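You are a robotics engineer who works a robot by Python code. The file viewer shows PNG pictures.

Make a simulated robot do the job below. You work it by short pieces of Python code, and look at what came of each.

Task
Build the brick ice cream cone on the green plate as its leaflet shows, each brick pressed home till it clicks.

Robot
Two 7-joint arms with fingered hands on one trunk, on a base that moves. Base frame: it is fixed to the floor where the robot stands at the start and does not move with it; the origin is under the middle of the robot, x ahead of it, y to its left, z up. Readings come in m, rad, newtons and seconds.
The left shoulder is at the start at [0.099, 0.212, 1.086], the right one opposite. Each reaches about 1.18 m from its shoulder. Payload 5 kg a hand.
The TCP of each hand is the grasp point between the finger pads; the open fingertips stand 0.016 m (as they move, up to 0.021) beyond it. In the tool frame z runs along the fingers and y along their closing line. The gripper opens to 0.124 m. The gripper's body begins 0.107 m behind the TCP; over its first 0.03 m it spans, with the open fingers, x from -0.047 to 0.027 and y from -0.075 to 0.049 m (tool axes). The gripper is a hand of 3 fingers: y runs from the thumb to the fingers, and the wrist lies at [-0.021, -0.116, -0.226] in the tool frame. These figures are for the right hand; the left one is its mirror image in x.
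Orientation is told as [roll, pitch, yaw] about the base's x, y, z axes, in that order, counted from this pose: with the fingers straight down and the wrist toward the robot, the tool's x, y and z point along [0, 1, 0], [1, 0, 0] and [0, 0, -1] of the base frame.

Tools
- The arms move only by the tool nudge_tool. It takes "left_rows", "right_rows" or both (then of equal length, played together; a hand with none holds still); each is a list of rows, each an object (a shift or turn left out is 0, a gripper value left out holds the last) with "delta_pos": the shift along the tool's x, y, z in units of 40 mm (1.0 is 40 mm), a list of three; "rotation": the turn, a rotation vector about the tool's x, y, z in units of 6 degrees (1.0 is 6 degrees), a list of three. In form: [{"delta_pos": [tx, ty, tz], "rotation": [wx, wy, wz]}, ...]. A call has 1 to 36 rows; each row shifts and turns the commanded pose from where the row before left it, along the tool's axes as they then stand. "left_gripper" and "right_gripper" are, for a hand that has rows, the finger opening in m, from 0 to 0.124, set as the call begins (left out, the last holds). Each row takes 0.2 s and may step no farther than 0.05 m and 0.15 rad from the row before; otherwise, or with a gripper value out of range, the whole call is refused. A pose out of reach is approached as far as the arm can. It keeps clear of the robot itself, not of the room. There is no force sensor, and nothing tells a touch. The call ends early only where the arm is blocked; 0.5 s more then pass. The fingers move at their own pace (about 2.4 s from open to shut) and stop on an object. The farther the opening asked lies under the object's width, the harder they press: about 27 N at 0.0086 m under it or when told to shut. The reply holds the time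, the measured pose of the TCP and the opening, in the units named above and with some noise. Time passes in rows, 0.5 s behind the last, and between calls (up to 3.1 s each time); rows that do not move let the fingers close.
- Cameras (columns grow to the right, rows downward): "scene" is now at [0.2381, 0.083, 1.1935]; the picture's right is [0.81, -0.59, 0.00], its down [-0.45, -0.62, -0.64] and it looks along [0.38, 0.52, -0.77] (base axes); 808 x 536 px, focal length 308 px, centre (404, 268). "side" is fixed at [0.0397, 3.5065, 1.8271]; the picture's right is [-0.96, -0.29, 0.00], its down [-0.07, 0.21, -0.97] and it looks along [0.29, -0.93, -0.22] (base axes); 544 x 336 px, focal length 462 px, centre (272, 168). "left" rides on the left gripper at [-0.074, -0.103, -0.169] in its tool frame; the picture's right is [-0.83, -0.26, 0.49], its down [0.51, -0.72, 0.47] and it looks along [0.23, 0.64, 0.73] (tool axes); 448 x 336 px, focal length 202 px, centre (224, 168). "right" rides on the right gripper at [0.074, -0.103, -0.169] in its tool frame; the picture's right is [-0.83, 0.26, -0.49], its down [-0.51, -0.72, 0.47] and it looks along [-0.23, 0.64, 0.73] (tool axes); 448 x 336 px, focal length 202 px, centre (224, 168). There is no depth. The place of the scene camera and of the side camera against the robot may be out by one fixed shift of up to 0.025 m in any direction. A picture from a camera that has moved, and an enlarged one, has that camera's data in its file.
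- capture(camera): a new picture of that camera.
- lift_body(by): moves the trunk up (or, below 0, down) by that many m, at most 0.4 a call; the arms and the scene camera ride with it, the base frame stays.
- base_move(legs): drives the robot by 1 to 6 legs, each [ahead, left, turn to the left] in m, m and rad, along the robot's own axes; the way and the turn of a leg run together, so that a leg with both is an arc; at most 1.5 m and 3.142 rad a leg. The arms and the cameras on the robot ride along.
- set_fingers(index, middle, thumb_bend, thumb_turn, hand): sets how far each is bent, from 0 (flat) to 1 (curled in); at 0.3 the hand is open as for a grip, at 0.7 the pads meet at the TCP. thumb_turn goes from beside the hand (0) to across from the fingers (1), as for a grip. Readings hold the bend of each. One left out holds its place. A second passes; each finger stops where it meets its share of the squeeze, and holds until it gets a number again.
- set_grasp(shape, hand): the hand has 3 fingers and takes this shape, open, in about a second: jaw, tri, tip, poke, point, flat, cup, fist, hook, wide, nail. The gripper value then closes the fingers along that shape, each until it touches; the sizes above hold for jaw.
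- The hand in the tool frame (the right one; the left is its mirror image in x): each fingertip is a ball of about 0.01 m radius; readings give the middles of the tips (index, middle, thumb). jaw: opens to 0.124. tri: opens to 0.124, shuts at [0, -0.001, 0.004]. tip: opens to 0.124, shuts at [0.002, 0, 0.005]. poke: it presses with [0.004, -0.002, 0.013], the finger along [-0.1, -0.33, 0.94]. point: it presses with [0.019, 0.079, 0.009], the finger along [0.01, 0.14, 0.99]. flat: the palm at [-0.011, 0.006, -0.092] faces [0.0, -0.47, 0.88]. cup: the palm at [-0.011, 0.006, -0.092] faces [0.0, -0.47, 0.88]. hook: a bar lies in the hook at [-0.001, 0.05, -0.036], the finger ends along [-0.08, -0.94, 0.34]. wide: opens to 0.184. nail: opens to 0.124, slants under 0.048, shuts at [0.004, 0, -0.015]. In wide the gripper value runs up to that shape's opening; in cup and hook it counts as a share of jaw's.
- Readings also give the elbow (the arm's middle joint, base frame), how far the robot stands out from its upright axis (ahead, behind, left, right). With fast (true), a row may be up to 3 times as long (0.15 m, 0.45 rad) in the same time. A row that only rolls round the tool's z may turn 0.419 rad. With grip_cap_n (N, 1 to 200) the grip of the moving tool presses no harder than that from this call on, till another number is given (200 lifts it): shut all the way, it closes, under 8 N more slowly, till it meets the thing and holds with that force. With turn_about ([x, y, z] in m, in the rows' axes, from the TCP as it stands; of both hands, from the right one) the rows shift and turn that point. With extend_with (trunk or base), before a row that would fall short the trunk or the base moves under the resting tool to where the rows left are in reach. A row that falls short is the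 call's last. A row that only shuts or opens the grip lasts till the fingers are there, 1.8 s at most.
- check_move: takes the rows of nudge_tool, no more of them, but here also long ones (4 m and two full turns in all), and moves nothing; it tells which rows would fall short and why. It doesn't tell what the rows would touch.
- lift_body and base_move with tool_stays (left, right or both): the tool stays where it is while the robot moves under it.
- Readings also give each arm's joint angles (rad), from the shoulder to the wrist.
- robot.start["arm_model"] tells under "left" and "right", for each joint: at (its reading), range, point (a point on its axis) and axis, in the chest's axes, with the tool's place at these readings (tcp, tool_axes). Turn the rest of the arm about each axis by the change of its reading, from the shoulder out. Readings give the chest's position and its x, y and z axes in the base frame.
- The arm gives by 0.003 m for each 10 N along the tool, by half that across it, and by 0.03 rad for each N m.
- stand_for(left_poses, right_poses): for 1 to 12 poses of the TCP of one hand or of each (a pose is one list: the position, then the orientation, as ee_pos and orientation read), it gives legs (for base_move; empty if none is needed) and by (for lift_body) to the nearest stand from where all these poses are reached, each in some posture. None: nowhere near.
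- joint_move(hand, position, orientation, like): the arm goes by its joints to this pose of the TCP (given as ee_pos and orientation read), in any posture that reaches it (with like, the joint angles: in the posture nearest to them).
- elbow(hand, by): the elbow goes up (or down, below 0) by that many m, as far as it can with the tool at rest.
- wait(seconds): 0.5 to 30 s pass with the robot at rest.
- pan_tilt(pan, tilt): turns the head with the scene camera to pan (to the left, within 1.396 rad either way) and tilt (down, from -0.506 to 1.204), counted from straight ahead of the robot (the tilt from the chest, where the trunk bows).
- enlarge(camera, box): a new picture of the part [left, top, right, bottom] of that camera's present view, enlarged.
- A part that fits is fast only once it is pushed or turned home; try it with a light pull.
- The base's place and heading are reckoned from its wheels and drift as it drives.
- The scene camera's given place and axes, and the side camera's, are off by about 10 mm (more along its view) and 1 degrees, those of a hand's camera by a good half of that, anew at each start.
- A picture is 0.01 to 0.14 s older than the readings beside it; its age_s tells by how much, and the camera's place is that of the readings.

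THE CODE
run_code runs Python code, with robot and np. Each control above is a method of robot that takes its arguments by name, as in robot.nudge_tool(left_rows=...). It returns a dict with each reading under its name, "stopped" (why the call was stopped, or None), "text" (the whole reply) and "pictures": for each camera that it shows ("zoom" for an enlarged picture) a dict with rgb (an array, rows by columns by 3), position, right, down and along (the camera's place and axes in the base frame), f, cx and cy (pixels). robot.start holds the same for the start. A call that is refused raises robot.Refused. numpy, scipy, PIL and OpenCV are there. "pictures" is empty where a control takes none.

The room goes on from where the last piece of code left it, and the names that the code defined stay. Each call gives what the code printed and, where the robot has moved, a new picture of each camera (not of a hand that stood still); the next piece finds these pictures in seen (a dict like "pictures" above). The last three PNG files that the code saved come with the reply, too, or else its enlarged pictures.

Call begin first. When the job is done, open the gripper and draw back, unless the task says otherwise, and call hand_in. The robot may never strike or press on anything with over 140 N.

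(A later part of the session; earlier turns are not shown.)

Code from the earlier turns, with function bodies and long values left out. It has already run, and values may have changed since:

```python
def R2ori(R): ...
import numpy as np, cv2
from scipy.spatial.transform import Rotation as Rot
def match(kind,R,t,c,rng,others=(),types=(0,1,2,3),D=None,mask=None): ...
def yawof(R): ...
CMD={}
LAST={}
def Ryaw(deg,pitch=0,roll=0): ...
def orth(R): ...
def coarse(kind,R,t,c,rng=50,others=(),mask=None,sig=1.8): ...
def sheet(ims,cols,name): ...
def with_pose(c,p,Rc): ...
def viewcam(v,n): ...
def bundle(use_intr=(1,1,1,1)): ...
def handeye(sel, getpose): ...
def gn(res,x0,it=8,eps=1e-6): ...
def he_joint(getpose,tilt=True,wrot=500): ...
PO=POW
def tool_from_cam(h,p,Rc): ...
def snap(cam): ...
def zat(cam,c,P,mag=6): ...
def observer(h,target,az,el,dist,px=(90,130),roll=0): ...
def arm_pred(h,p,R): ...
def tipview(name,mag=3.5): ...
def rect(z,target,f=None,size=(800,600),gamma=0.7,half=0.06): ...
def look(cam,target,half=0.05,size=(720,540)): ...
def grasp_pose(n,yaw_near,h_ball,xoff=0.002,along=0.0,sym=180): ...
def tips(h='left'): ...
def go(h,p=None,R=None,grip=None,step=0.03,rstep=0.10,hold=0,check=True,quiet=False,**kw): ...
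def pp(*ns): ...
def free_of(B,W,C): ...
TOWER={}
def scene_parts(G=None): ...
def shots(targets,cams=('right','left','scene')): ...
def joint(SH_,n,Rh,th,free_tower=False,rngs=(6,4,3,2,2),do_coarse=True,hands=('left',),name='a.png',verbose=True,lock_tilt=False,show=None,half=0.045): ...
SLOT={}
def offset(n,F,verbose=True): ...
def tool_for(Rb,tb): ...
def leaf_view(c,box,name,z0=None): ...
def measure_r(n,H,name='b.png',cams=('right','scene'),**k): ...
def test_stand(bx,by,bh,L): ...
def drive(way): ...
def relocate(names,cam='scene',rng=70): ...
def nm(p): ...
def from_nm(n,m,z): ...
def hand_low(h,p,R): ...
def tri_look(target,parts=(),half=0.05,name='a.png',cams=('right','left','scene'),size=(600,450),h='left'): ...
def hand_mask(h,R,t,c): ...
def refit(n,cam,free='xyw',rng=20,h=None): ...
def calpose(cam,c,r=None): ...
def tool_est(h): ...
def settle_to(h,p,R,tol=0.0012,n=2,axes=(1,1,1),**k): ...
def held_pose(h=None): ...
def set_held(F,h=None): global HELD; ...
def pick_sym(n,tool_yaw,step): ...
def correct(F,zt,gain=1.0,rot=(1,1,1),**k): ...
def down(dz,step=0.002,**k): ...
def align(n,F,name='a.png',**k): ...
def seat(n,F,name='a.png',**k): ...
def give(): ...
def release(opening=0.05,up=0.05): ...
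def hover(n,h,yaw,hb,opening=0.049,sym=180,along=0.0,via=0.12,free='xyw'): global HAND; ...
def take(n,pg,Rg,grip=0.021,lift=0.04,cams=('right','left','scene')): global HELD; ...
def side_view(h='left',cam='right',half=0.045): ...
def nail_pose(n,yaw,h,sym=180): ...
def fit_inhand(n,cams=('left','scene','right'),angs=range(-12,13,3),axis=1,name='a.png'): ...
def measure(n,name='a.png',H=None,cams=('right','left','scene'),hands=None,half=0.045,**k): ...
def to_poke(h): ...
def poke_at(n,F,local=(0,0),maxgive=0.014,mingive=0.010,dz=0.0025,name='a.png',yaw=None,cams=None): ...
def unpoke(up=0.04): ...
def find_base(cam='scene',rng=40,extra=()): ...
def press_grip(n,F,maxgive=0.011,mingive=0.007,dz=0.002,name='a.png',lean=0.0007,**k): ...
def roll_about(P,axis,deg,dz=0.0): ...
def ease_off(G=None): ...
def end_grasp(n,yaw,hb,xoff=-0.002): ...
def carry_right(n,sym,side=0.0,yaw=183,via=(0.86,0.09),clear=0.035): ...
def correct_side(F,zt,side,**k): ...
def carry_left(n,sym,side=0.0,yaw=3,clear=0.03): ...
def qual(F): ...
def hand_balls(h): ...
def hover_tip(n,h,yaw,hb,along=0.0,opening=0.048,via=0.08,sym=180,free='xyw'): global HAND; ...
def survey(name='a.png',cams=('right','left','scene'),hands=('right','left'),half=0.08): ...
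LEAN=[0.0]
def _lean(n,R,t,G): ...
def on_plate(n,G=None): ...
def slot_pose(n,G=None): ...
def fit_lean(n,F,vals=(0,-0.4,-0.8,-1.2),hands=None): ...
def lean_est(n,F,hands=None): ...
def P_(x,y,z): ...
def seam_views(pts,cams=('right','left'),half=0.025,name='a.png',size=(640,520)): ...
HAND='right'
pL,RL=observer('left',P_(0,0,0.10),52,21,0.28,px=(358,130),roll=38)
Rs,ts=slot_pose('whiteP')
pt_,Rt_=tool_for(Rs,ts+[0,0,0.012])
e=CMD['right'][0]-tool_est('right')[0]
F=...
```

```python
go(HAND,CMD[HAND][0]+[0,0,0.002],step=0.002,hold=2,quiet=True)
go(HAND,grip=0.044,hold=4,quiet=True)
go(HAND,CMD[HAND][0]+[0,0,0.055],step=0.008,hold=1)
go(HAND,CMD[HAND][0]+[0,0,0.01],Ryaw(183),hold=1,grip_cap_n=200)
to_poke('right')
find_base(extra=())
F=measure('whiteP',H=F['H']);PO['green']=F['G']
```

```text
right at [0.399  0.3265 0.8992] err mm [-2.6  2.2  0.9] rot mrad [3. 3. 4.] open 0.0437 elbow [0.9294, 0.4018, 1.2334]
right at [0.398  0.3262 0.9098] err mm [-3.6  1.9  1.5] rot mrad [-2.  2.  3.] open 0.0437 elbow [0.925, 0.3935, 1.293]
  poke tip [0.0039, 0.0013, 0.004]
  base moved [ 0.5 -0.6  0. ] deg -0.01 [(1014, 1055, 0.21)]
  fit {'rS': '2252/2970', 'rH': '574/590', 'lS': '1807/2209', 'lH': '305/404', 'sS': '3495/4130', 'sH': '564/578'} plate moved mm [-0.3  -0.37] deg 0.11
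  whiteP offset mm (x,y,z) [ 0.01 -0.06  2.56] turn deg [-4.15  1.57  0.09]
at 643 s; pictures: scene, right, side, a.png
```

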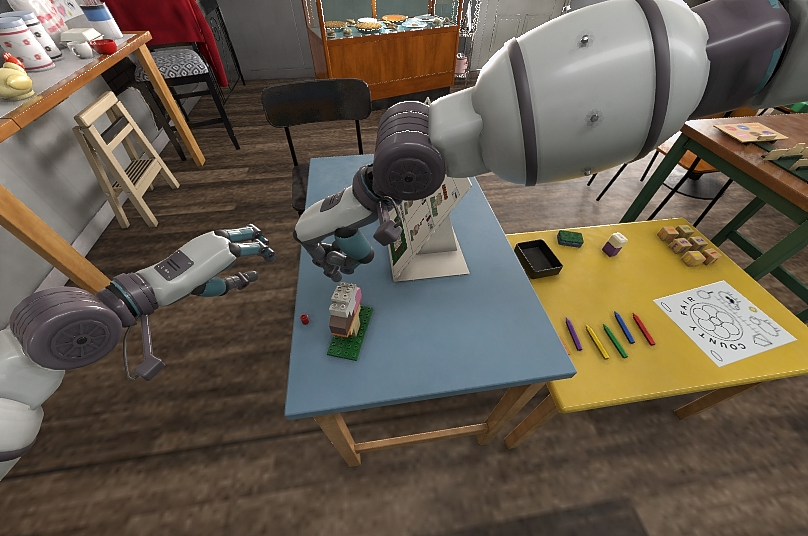

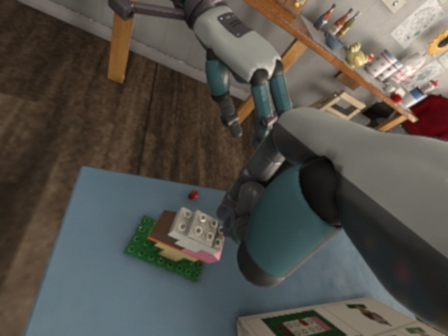

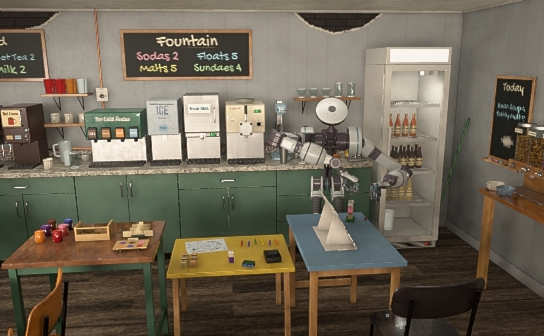

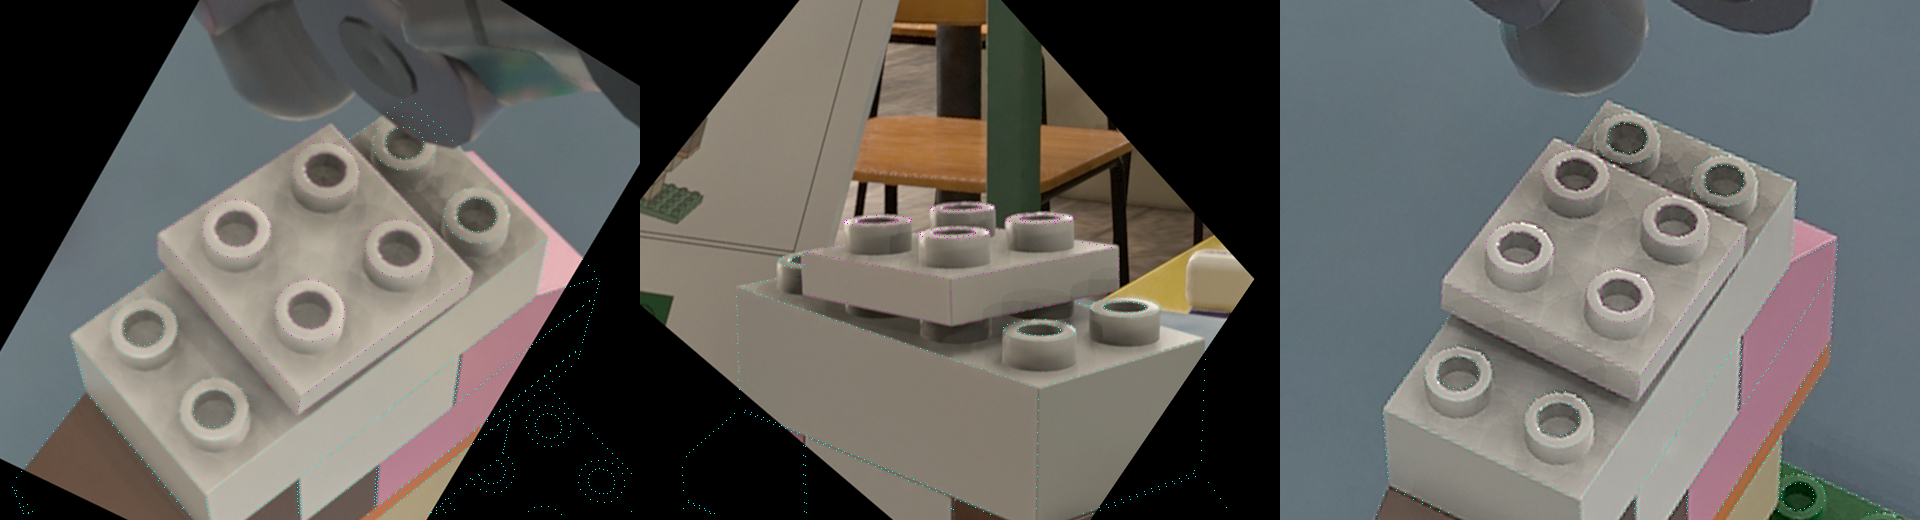

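```python
F=poke_at('whiteP',F,local=(0.0012,-0.0004),maxgive=0.0105,mingive=0.009,dz=0.002)
```

```text
right at [0.3975 0.328  0.8821] err mm [-3.2  2.3  2.7] rot mrad [7. 6. 2.] open 0.0001 elbow [0.9165, 0.395, 1.2762]
   trimmed [ 4.1 -2.  -1.8] -> [-0.  -0.3 -0.9]
  whiteP offset mm (x,y,z) [-0.02 -0.1   2.52] turn deg [-3.19  0.66  0.16]
   give 3.6 mm, plate [-0.3 -0.2] tip [ 3.8 -0.1  7.2]
  whiteP offset mm (x,y,z) [ 0.01 -0.09  2.04] turn deg [-0.22  0.38  0.1 ]
   give 3.7 mm, plate [-0.2 -0.2] tip [3.2 0.  4.9]
  whiteP offset mm (x,y,z) [-0.04  0.03  1.12] turn deg [ 3.91 -0.19  0.12]
   give 4.6 mm, plate [-0.2 -0.1] tip [ 3.9 -0.1  4.2]
  whiteP offset mm (x,y,z) [-0.04  0.05  1.15] turn deg [ 4.16 -0.05  0.02]
   give 6.5 mm, plate [-0.2 -0.2] tip [ 3.4 -0.2  4.1]
  whiteP offset mm (x,y,z) [ 0.   -0.08  0.23] turn deg [ 0.73 -0.28  0.16]
   give 7.6 mm, plate [ 0.5 -0.5] tip [ 3.4 -1.   2.7]
  whiteP offset mm (x,y,z) [ 0.01 -0.12  0.25] turn deg [ 0.84 -0.27  0.18]
   give 10.4 mm, plate [ 0.7 -0.5] tip [ 3.  -1.5  3. ]
  whiteP offset mm (x,y,z) [ 0.02 -0.15  0.25] turn deg [ 0.81 -0.26  0.15]
   give 12.3 mm, plate [ 0.6 -0.5] tip [ 2.4 -2.5  3.7]
at 650 s; pictures: scene, right, side, a.png
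```

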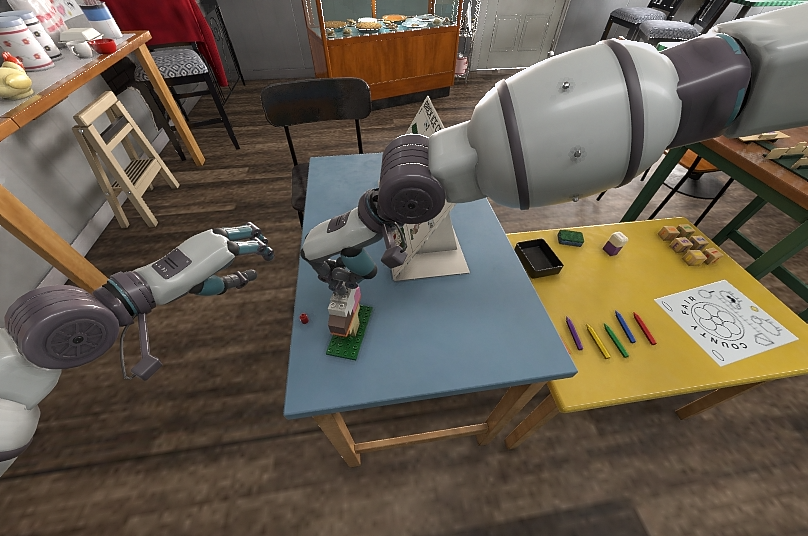

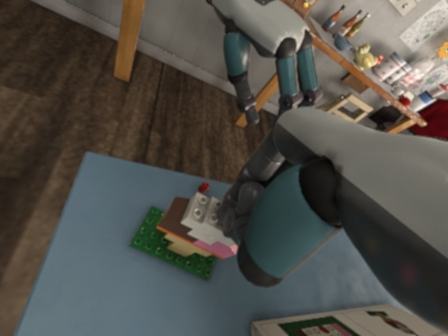

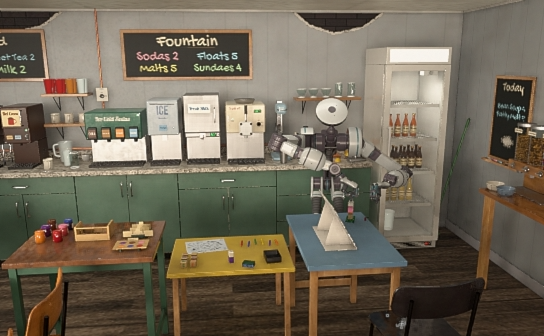

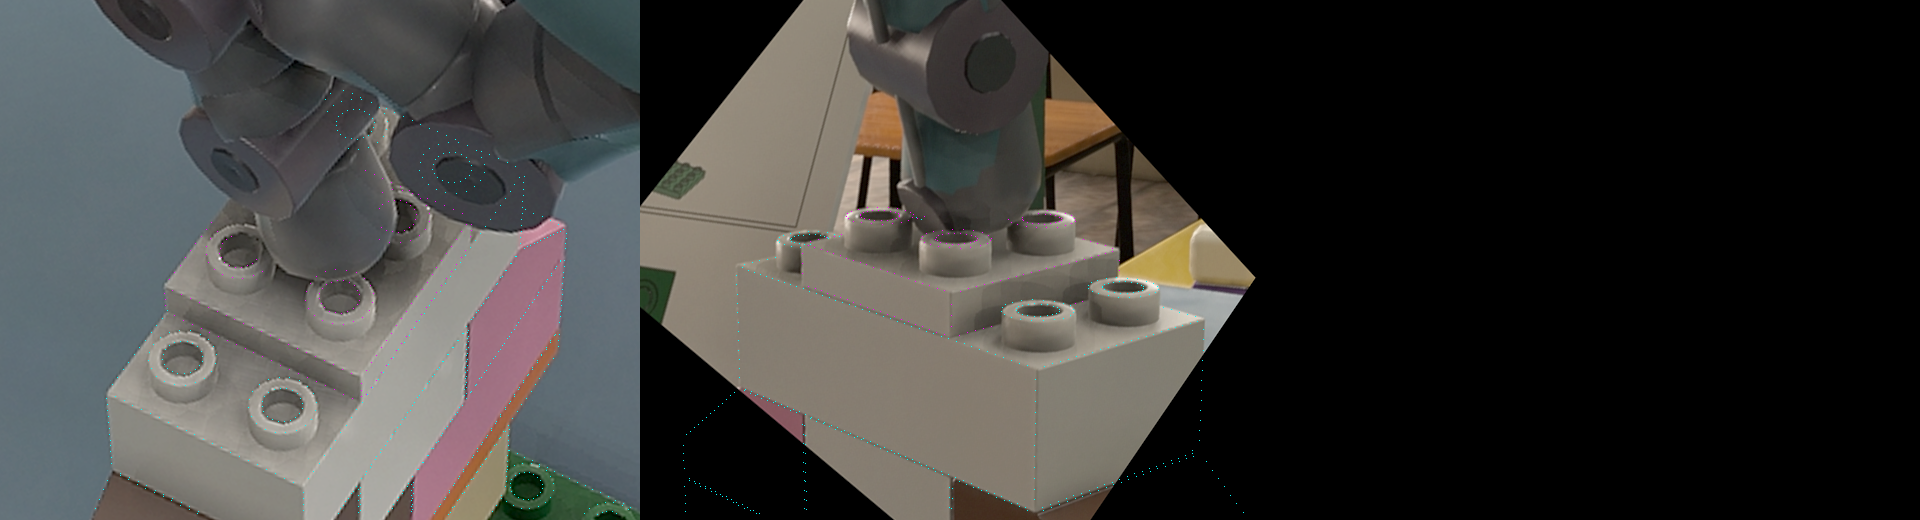

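```python
PO['green']=F['G']
unpoke(0.045)
TOWER['whiteP']=SLOT['whiteP']
LAST['r']=robot.set_grasp(shape='jaw',hand='right')
go('right',from_nm(0.68,0.09,0.915),Ryaw(180),grip=0.03)
pR,RR_=observer('right',P_(0,0,0.095),150,20,0.28,px=(90,130),roll=-42)
go('right',from_nm(0.70,0.10,0.90),RR_);go('right',pR,RR_,hold=2)
LEAN[0]=0;find_base();out=survey()
seam_views([P_(0,0,0.128),P_(-0.036,0,0.088),P_(0,0,0.033)],half=0.03,name='b.png')
```

```text
right at [0.4003 0.3245 0.9245] err mm [-4.5  0.8  4.6] rot mrad [8. 3. 2.] open 0.0001 elbow [0.9324, 0.3927, 1.3006]
right at [0.57   0.3621 0.9185] err mm [-4.3  3.5  3.5] rot mrad [4. 2. 2.] open 0.0334 elbow [1.1045, 0.3309, 1.2832]
right at [0.5854 0.3766 0.9032] err mm [-3.   0.7  3.2] rot mrad [2. 5. 3.] open 0.0303 elbow [1.183, 0.2493, 1.0734]
right at [0.5582 0.3888 0.8778] err mm [-4.4  1.9  2.7] rot mrad [1. 1. 3.] open 0.0303 elbow [1.1558, 0.2668, 1.0544]
  base moved [-1.7 -0.3  0. ] deg 0.06 [(1028, 1058, 0.21)]
  fit {'rS': '3221/6014', 'lS': '4617/6209', 'sS': '8138/9982'} plate moved mm [ 0.64 -0.32] deg -0.07
  tanA     mm [-0.04 -0.08  0.18] deg [ 0.61  0.46 -0.02]
  tanB     mm [ 0.01 -0.4   0.52] deg [0.2  0.28 0.12]
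  tan24    mm [ 0.05 -0.57  0.45] deg [1.2  0.33 0.15]
  orange   mm [ 0.   -0.98  0.42] deg [0.97 0.18 0.15]
  pink23   mm [ 0.24 -1.1   0.18] deg [ 1.09 -0.13  0.26]
  brown23  mm [-0.2  -0.99  0.09] deg [1.04 0.61 0.03]
  white22  mm [ 0.31 -1.36  0.06] deg [0.98 0.68 0.26]
  pinkS    mm [ 0.68 -1.3   0.93] deg [1.41 1.29 0.11]
  brownS   mm [-0.09 -1.26  0.19] deg [0.94 0.06 0.08]
  white24  mm [ 0.18 -1.64  0.18] deg [0.85 0.49 0.19]
  whiteP   mm [ 0.33 -1.86  0.3 ] deg [1.   0.82 0.04]
  inliers 0.91
at 660 s; pictures: scene, right, side, a.png, b.png
```

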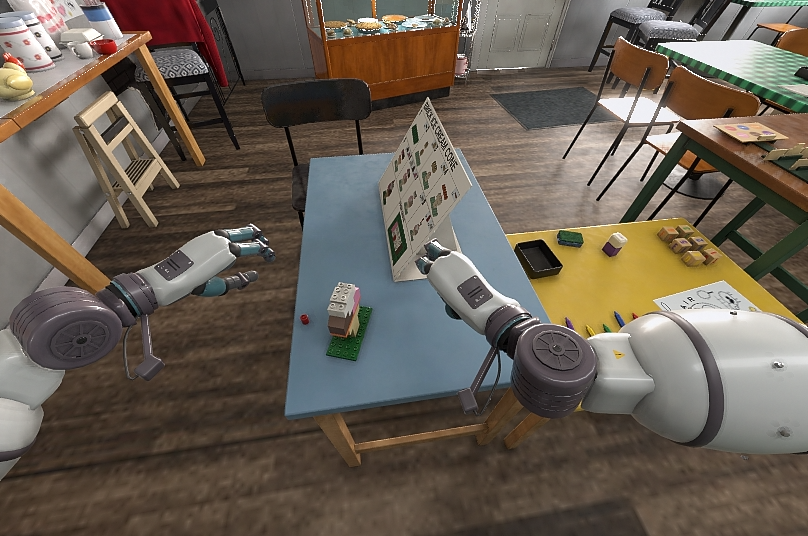

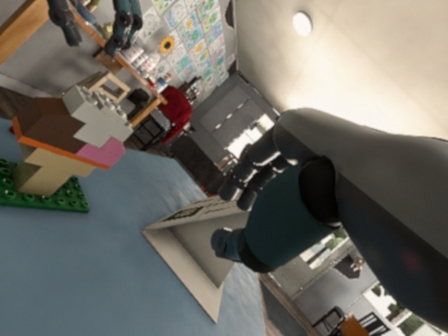

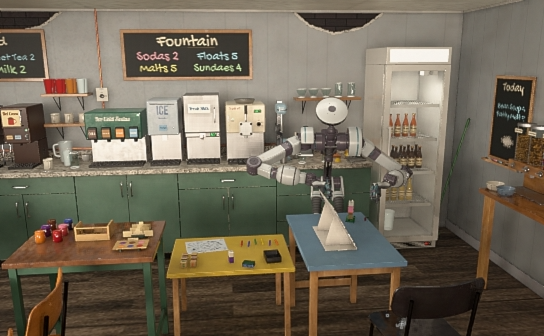

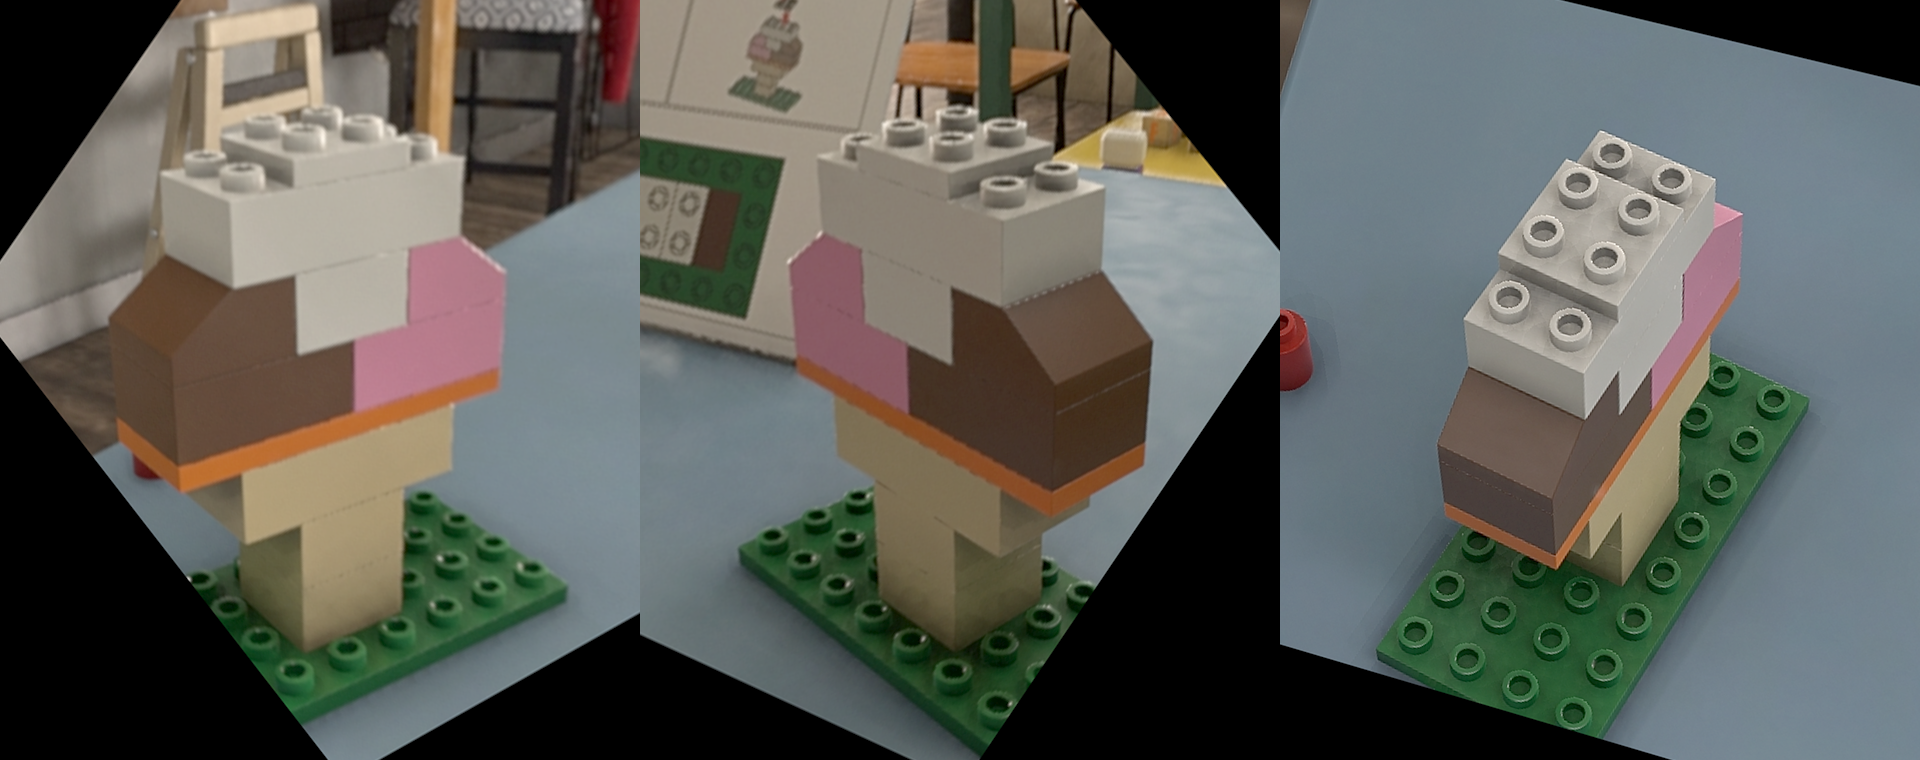

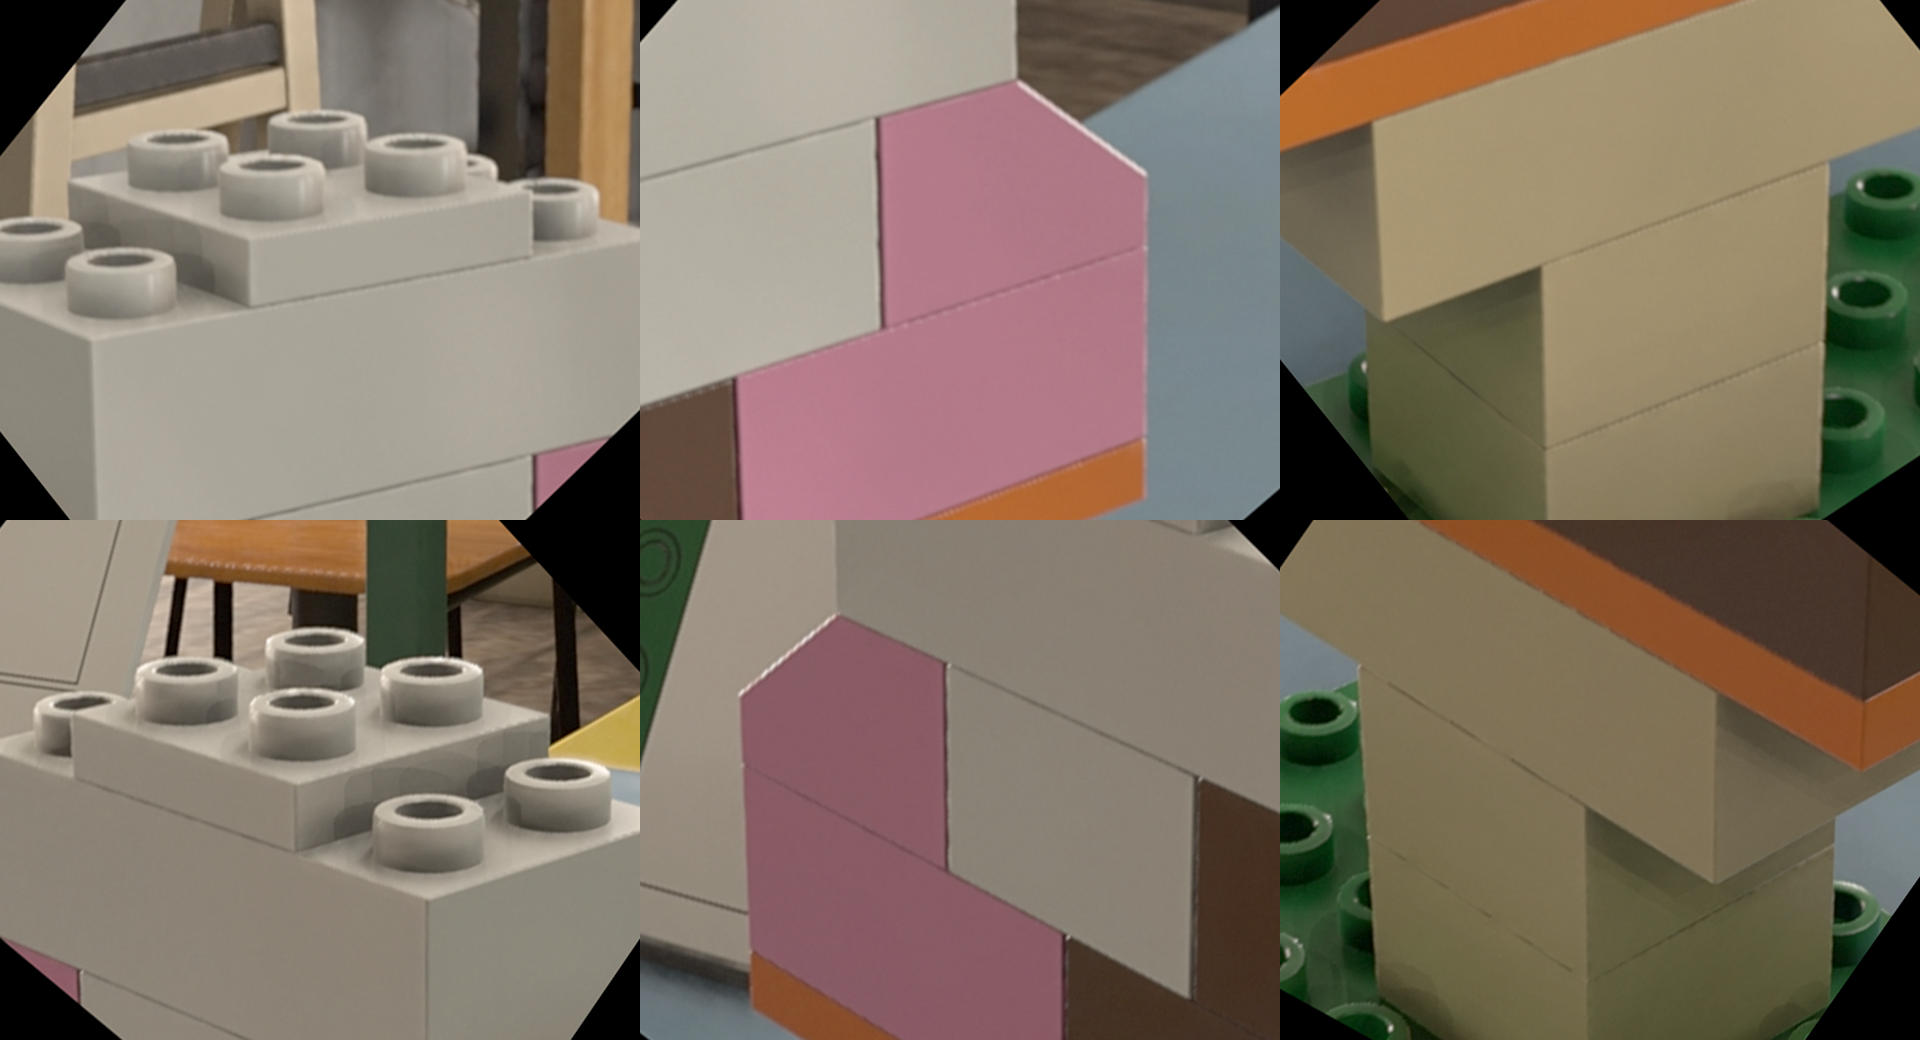

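```python
HAND='right';h='right'
G=PO['green'];Rs,ts=slot_pose('white24');ts=ts+G[0]@out['white24'][0]
Rg=Ryaw(np.degrees(yawof(G[0]))+270);pg=ts+[0,0,0.0172]
print(pg,np.degrees(R2ori(Rg)))
go(h,from_nm(0.70,0.10,0.90),RR_)
go(h,from_nm(0.68,0.09,0.915),Ryaw(180),grip=0.05)
go(h,pg+[0,0,0.06],Rg,hold=1)
settle_to(h,pg+[0,0,0.02],Rg,step=0.012,n=1)
TOWER.pop('white24')
F=measure('white24',H=(Rs,ts),do_coarse=False);TOWER['white24']=SLOT['white24']
pm,Rm=tool_from_cam(h,*F['CP'][h]);print('tool rel brick',(G[0].T@(pm-F['H'][1])*1000).round(1),(G[0].T@(tool_est(h)[0]-ts)*1000).round(1))
```

```text
[0.3973 0.3217 0.8464] [   0.        0.     -175.2989]
right at [0.5856 0.3785 0.9022] err mm [-2.8  2.6  2.2] rot mrad [3. 2. 3.] open 0.0303 elbow [1.1816, 0.2513, 1.0732]
right at [0.5721 0.3601 0.9154] err mm [-2.2  1.5  0.4] rot mrad [2. 0. 8.] open 0.0487 elbow [1.0977, 0.3276, 1.2961]
right at [0.3947 0.3218 0.9068] err mm [-2.6  0.1  0.4] rot mrad [4. 3. 2.] open 0.0487 elbow [0.9135, 0.3918, 1.312]
right at [0.3924 0.3243 0.8675] err mm [-4.9  2.6  1.1] rot mrad [4. 3. 2.] open 0.0487 elbow [0.9012, 0.399, 1.2912]
   trimmed [ 5.6 -2.  -0.5] -> [-0.3  0.5 -0.1]
  fit {'rS': '1543/2938', 'rH': '160/442', 'lS': '1706/2508', 'lH': '333/369', 'sS': '3405/4001', 'sH': '614/680'} plate moved mm [-1.07  0.29] deg 0.03
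  white24 offset mm (x,y,z) [0.12 0.   0.03] turn deg [ 0.43 -0.63  0.15]
tool rel brick [-0.1 -0.4 37.7] [-0.5 -0.2 37.1]
at 668 s; pictures: scene, right, side, a.png
```

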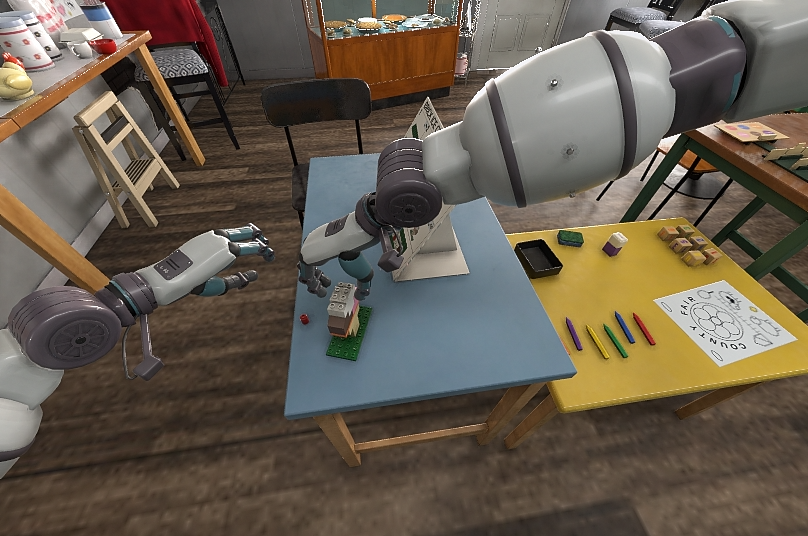

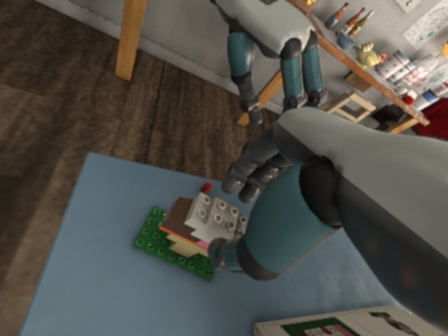

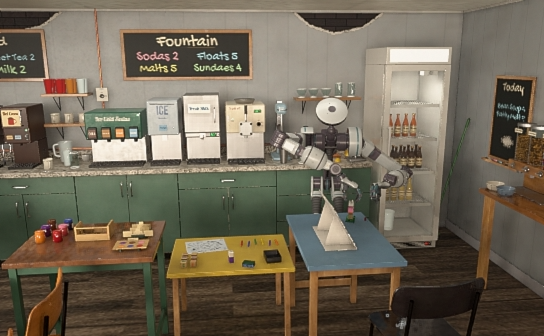

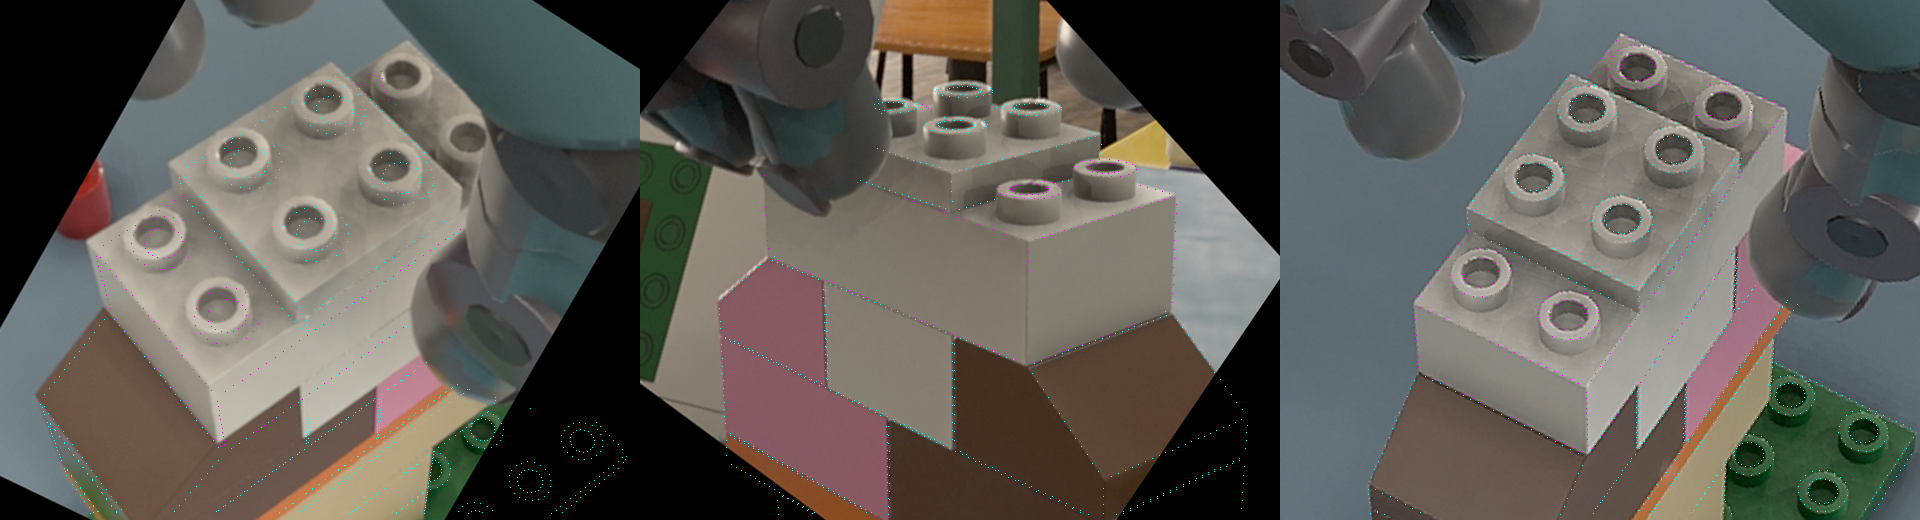

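```python
def survey2(name=None,cams=('right','left','scene'),hands=('right','left'),half=0.08,x0=None):
    G=PO['green'];top=0.14
    S_=shots([(G[1]+[0,0,top/2],half),(G[1]+[0,0,top-0.03],0.05),(G[1]+[0,0,0.008],0.06)],cams=cams)
    F=joint(S_,None,None,None,name=None,hands=hands,verbose=False);PO['green']=F['G'];G=F['G']
    B=np.vstack([hand_balls(h) for h in hands]);parts=scene_parts();names=['green']+list(TOWER);CP=[F['CP'][s['cam']] for s in S_];nc=len(CP)
    grp=[{'green':-1,'tanA':0,'tanB':1}.get(n,2) for n in names];piv=[G[1]+[0,0,0.016],G[1]+[0,0,0.035],G[1]+[0,0,0.118]]
    ctr=G[1]+[0,0,0.05];CP0=[s['pose'] for s in S_];nomi=list(parts)
    for rng in(8,6,4,3,2):
        M=[]
        for i,s in enumerate(S_):
            for z in s['z']:
                c=with_pose(z,*CP[i])
                for j,(k,R,t) in enumerate(parts):
                    m=match(k,R,t,c,rng,[p for jj,p in enumerate(parts) if jj!=j],mask=lambda P,K:free_of(B,P@R.T+t,np.array(c['position'])))
                    if len(m[0]): M.append((i,z,j,m))
        def unp(x):
            cp=[]
            for i in range(nc):
                d=x[6*i:6*i+6];Q=Rot.from_rotvec(d[3:]*0.001).as_matrix();cp.append((ctr+Q@(CP[i][0]-ctr)+d[:3]*0.001,Q@CP[i][1]))
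            ps=[]
            for j,(k,R,t) in enumerate(parts):
                g=grp[j]
                if g<0: ps.append((k,R,t));continue
                d=x[6*nc+6*g:6*nc+6*g+6];Q=Rot.from_rotvec(d[3:]*0.01).as_matrix();ps.append((k,Q@R,piv[g]+Q@(t-piv[g])+d[:3]*0.001))
            return cp,ps
        def res(x):
            cp,ps=unp(x);o=[]
            for i,z,j,m in M:
                X=(m[1]@ps[j][1].T+ps[j][2]-cp[i][0])@cp[i][1];o.append(((X[:,:2]/X[:,2:]*z['f']+[z['cx'],z['cy']]-m[2])*m[3]).sum(1))
            for i in range(nc): o.append(Rot.from_matrix(cp[i][1]@CP0[i][1].T).as_rotvec()*2000)
            return np.concatenate(o+[x*0.1])
        x=np.zeros(6*nc+18);r0=res(x);J=np.stack([(res(x+1e-4*e)-r0)/1e-4 for e in np.eye(len(x))],1);nd=sum(len(m[3][0]) for m in M)
        for it in range(12):
            r=r0+J@x;w=np.ones(len(r));w[:nd]=1/(1+(r[:nd]/(max(0.6,rng/4)*(3 if it<3 else 1)))**2);x=x-np.linalg.solve(J.T@(J*w[:,None]),J.T@(w*r))
        CP,parts=unp(x)
    out={}
    for n,(k,R1,t1),(_,R,t) in list(zip(names,parts,nomi)):
        if n in('tanA','tanB','tan24','white24'):
            out[n]=(G[0].T@(t1-t),G[0].T@Rot.from_matrix(R1@R.T).as_rotvec());print('  %-8s'%n,'mm',(out[n][0]*1000).round(2),'deg',np.degrees(out[n][1]).round(2))
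    print('  inliers',(np.abs(res(x)[:nd])<1).mean().round(2),'hand-cmd',((tool_est(HAND)[0]-CMD[HAND][0])*1000).round(1),'plate',G[1][:2].round(4))
    if name: sheet([rect(with_pose(s['z'][0],*CP[i]),G[1]+[0,0,top/2],half=half,size=(640,760))['rgb'] for i,s in enumerate(S_) if s['z']],3,name)
    return out
go(h,CMD[h][0]+pg-tool_est(h)[0],Rg,step=0.007,hold=2);print(((tool_est(h)[0]-pg)*1000).round(1))
go(h,grip=0.021,hold=3)
o2=survey2('a.png')
```

```text
right at [0.4004 0.3225 0.8492] err mm [-2.8  3.3  3.2] rot mrad [4. 3. 2.] open 0.0487 elbow [0.9058, 0.402, 1.2774]
[2.2 0.3 2.2]
right at [0.4004 0.3226 0.849 ] err mm [-2.8  3.4  3. ] rot mrad [4. 3. 2.] open 0.0264 elbow [0.9058, 0.402, 1.2774]
  tanA     mm [-0.05 -0.14  0.1 ] deg [-0.18  0.44 -0.2 ]
  tanB     mm [ 0.02 -0.17 -0.57] deg [ 0.4   0.1  -0.02]
  tan24    mm [-0.18 -0.53  0.5 ] deg [0.52 0.27 0.21]
  white24  mm [ 0.12 -1.11  0.5 ] deg [0.52 0.27 0.21]
  inliers 0.9 hand-cmd [-3.7  2.9  2.4] plate [0.4016 0.3229]
at 671 s; pictures: scene, right, side, a.png
```

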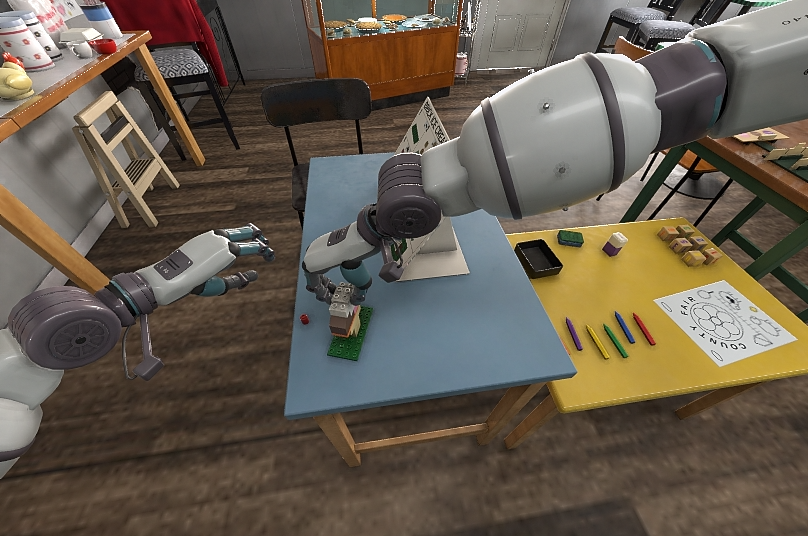

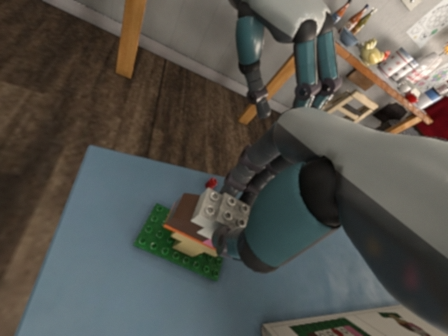

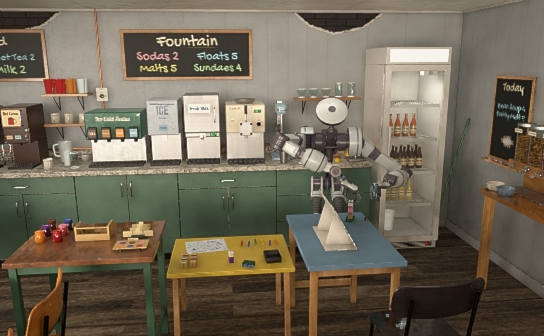

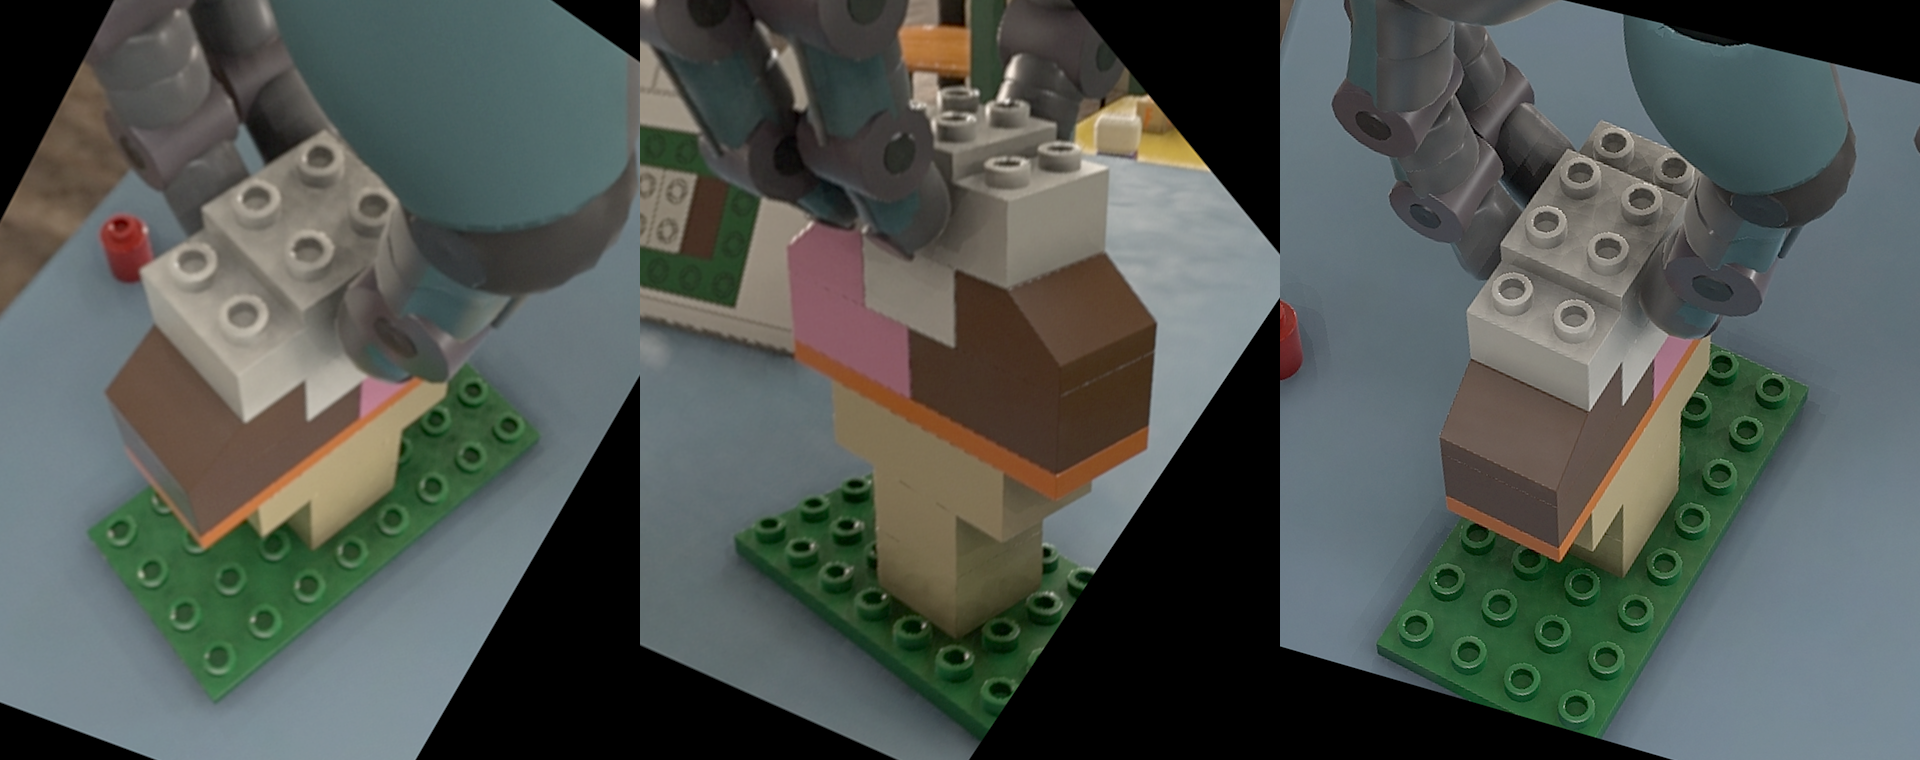

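```python
for i in range(4):
    down(0.0025,quiet=True);o2=survey2()
    if np.linalg.norm(o2['white24'][0][:2])>0.0022: break
```

```text
tanA     mm [ 0.   -0.12  0.13] deg [-0.5   0.31 -0.24]
  tanB     mm [ 0.05 -0.08 -0.71] deg [ 0.13  0.14 -0.  ]
  tan24    mm [-0.1  -0.33  0.48] deg [0.22 0.4  0.16]
  white24  mm [ 0.35 -0.57  0.48] deg [0.22 0.4  0.16]
  inliers 0.9 hand-cmd [-5.5  2.4  3.2] plate [0.4002 0.3223]
  tanA     mm [-0.05 -0.12  0.02] deg [-0.52  0.72 -0.22]
  tanB     mm [ 0.16 -0.01  0.63] deg [-0.3   0.3  -0.12]
  tan24    mm [ 0.03 -0.29  0.37] deg [0.14 0.65 0.19]
  white24  mm [ 0.75 -0.44  0.36] deg [0.14 0.65 0.19]
  inliers 0.9 hand-cmd [-5.6  2.1  5.8] plate [0.4002 0.3223]
  tanA     mm [-0.02 -0.11  0.04] deg [-0.47  0.49 -0.24]
  tanB     mm [0.16 0.09 0.51] deg [-0.01 -0.05 -0.33]
  tan24    mm [-0.07 -0.33  0.32] deg [0.26 0.47 0.15]
  white24  mm [ 0.46 -0.63  0.32] deg [0.26 0.47 0.15]
  inliers 0.9 hand-cmd [-5.4  2.1  7.4] plate [0.4004 0.3225]
  tanA     mm [-0.03 -0.1   0.02] deg [-0.39  0.55 -0.25]
  tanB     mm [0.13 0.01 0.6 ] deg [-0.05  0.09 -0.17]
  tan24    mm [-0.08 -0.35  0.33] deg [0.23 0.53 0.17]
  white24  mm [ 0.52 -0.6   0.33] deg [0.23 0.53 0.17]
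  inliers 0.91 hand-cmd [-5.7  2.1  9.6] plate [0.4001 0.3226]
at 674 s; pictures: scene, side, 3974_zoom.png, 3975_zoom.png, 3976_zoom.png
```

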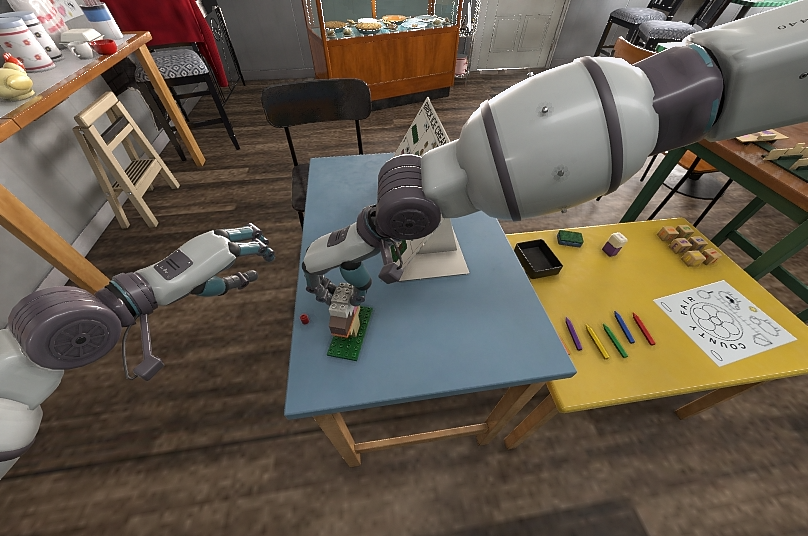

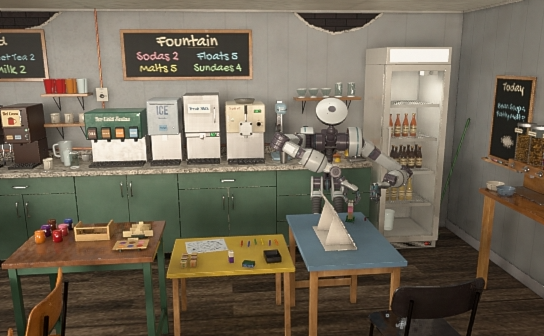

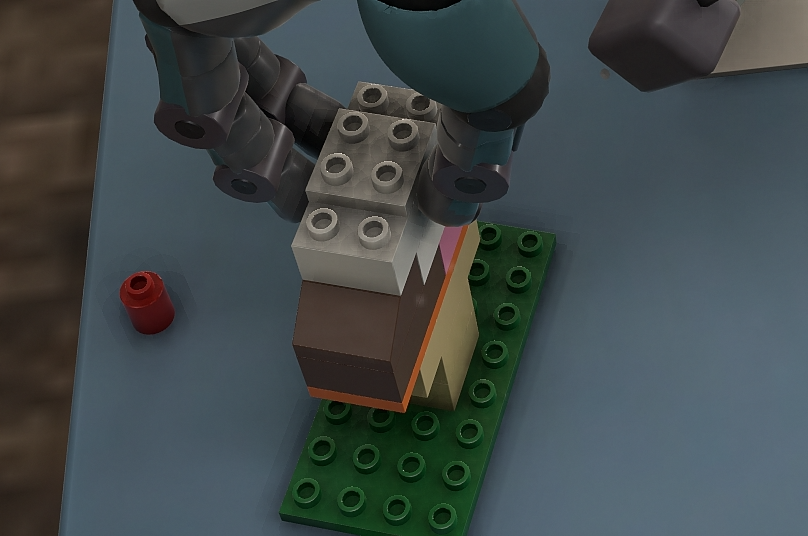

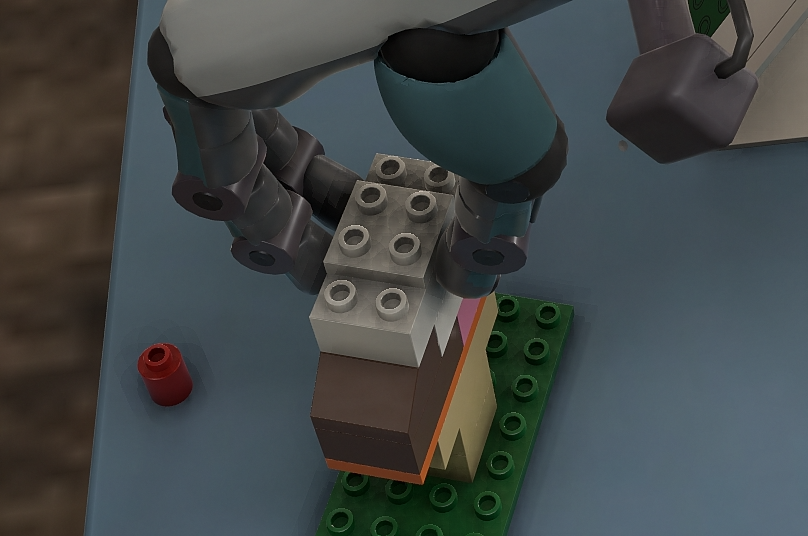

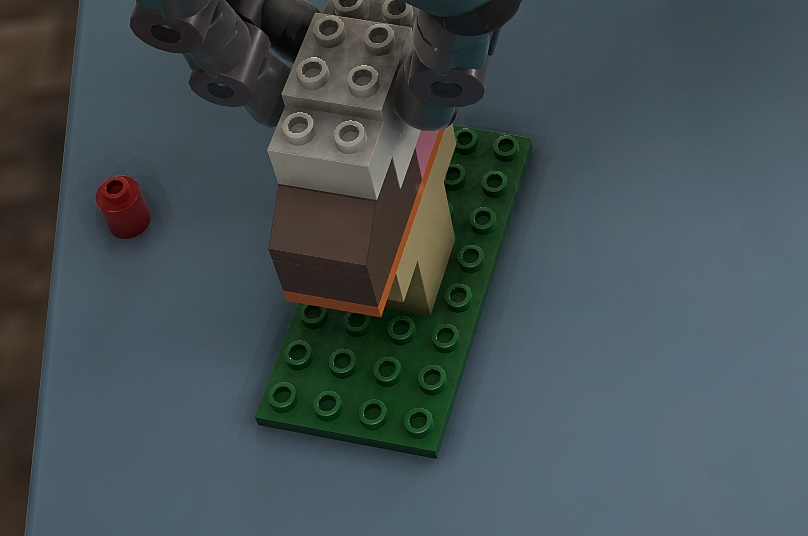

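```python
G=PO['green']
go(h,CMD[h][0]+G[0]@[-0.0002,0.0008,-0.0025],step=0.002,hold=2,quiet=True);o2=survey2()
go(h,CMD[h][0]+G[0]@[0,0.0005,-0.0012],step=0.002,hold=2,quiet=True);o2=survey2('a.png')
```

```text
tanA     mm [-0.02 -0.1   0.01] deg [-0.34  0.5  -0.22]
  tanB     mm [ 0.04 -0.09 -0.36] deg [-0.33  0.73 -0.12]
  tan24    mm [-0.04 -0.35  0.34] deg [0.22 0.58 0.18]
  white24  mm [ 0.61 -0.59  0.34] deg [0.22 0.58 0.18]
  inliers 0.91 hand-cmd [-5.9  1.4 13.5] plate [0.4005 0.3228]
  tanA     mm [ 0.01 -0.1   0.01] deg [-0.28  0.36 -0.2 ]
  tanB     mm [ 0.16 -0.04  0.49] deg [-0.39  0.2  -0.15]
  tan24    mm [-0.03 -0.34  0.37] deg [0.19 0.53 0.19]
  white24  mm [ 0.57 -0.55  0.37] deg [0.19 0.53 0.19]
  inliers 0.9 hand-cmd [-6.2  1.4 14.7] plate [0.4004 0.3225]
at 676 s; pictures: scene, side, a.png
```

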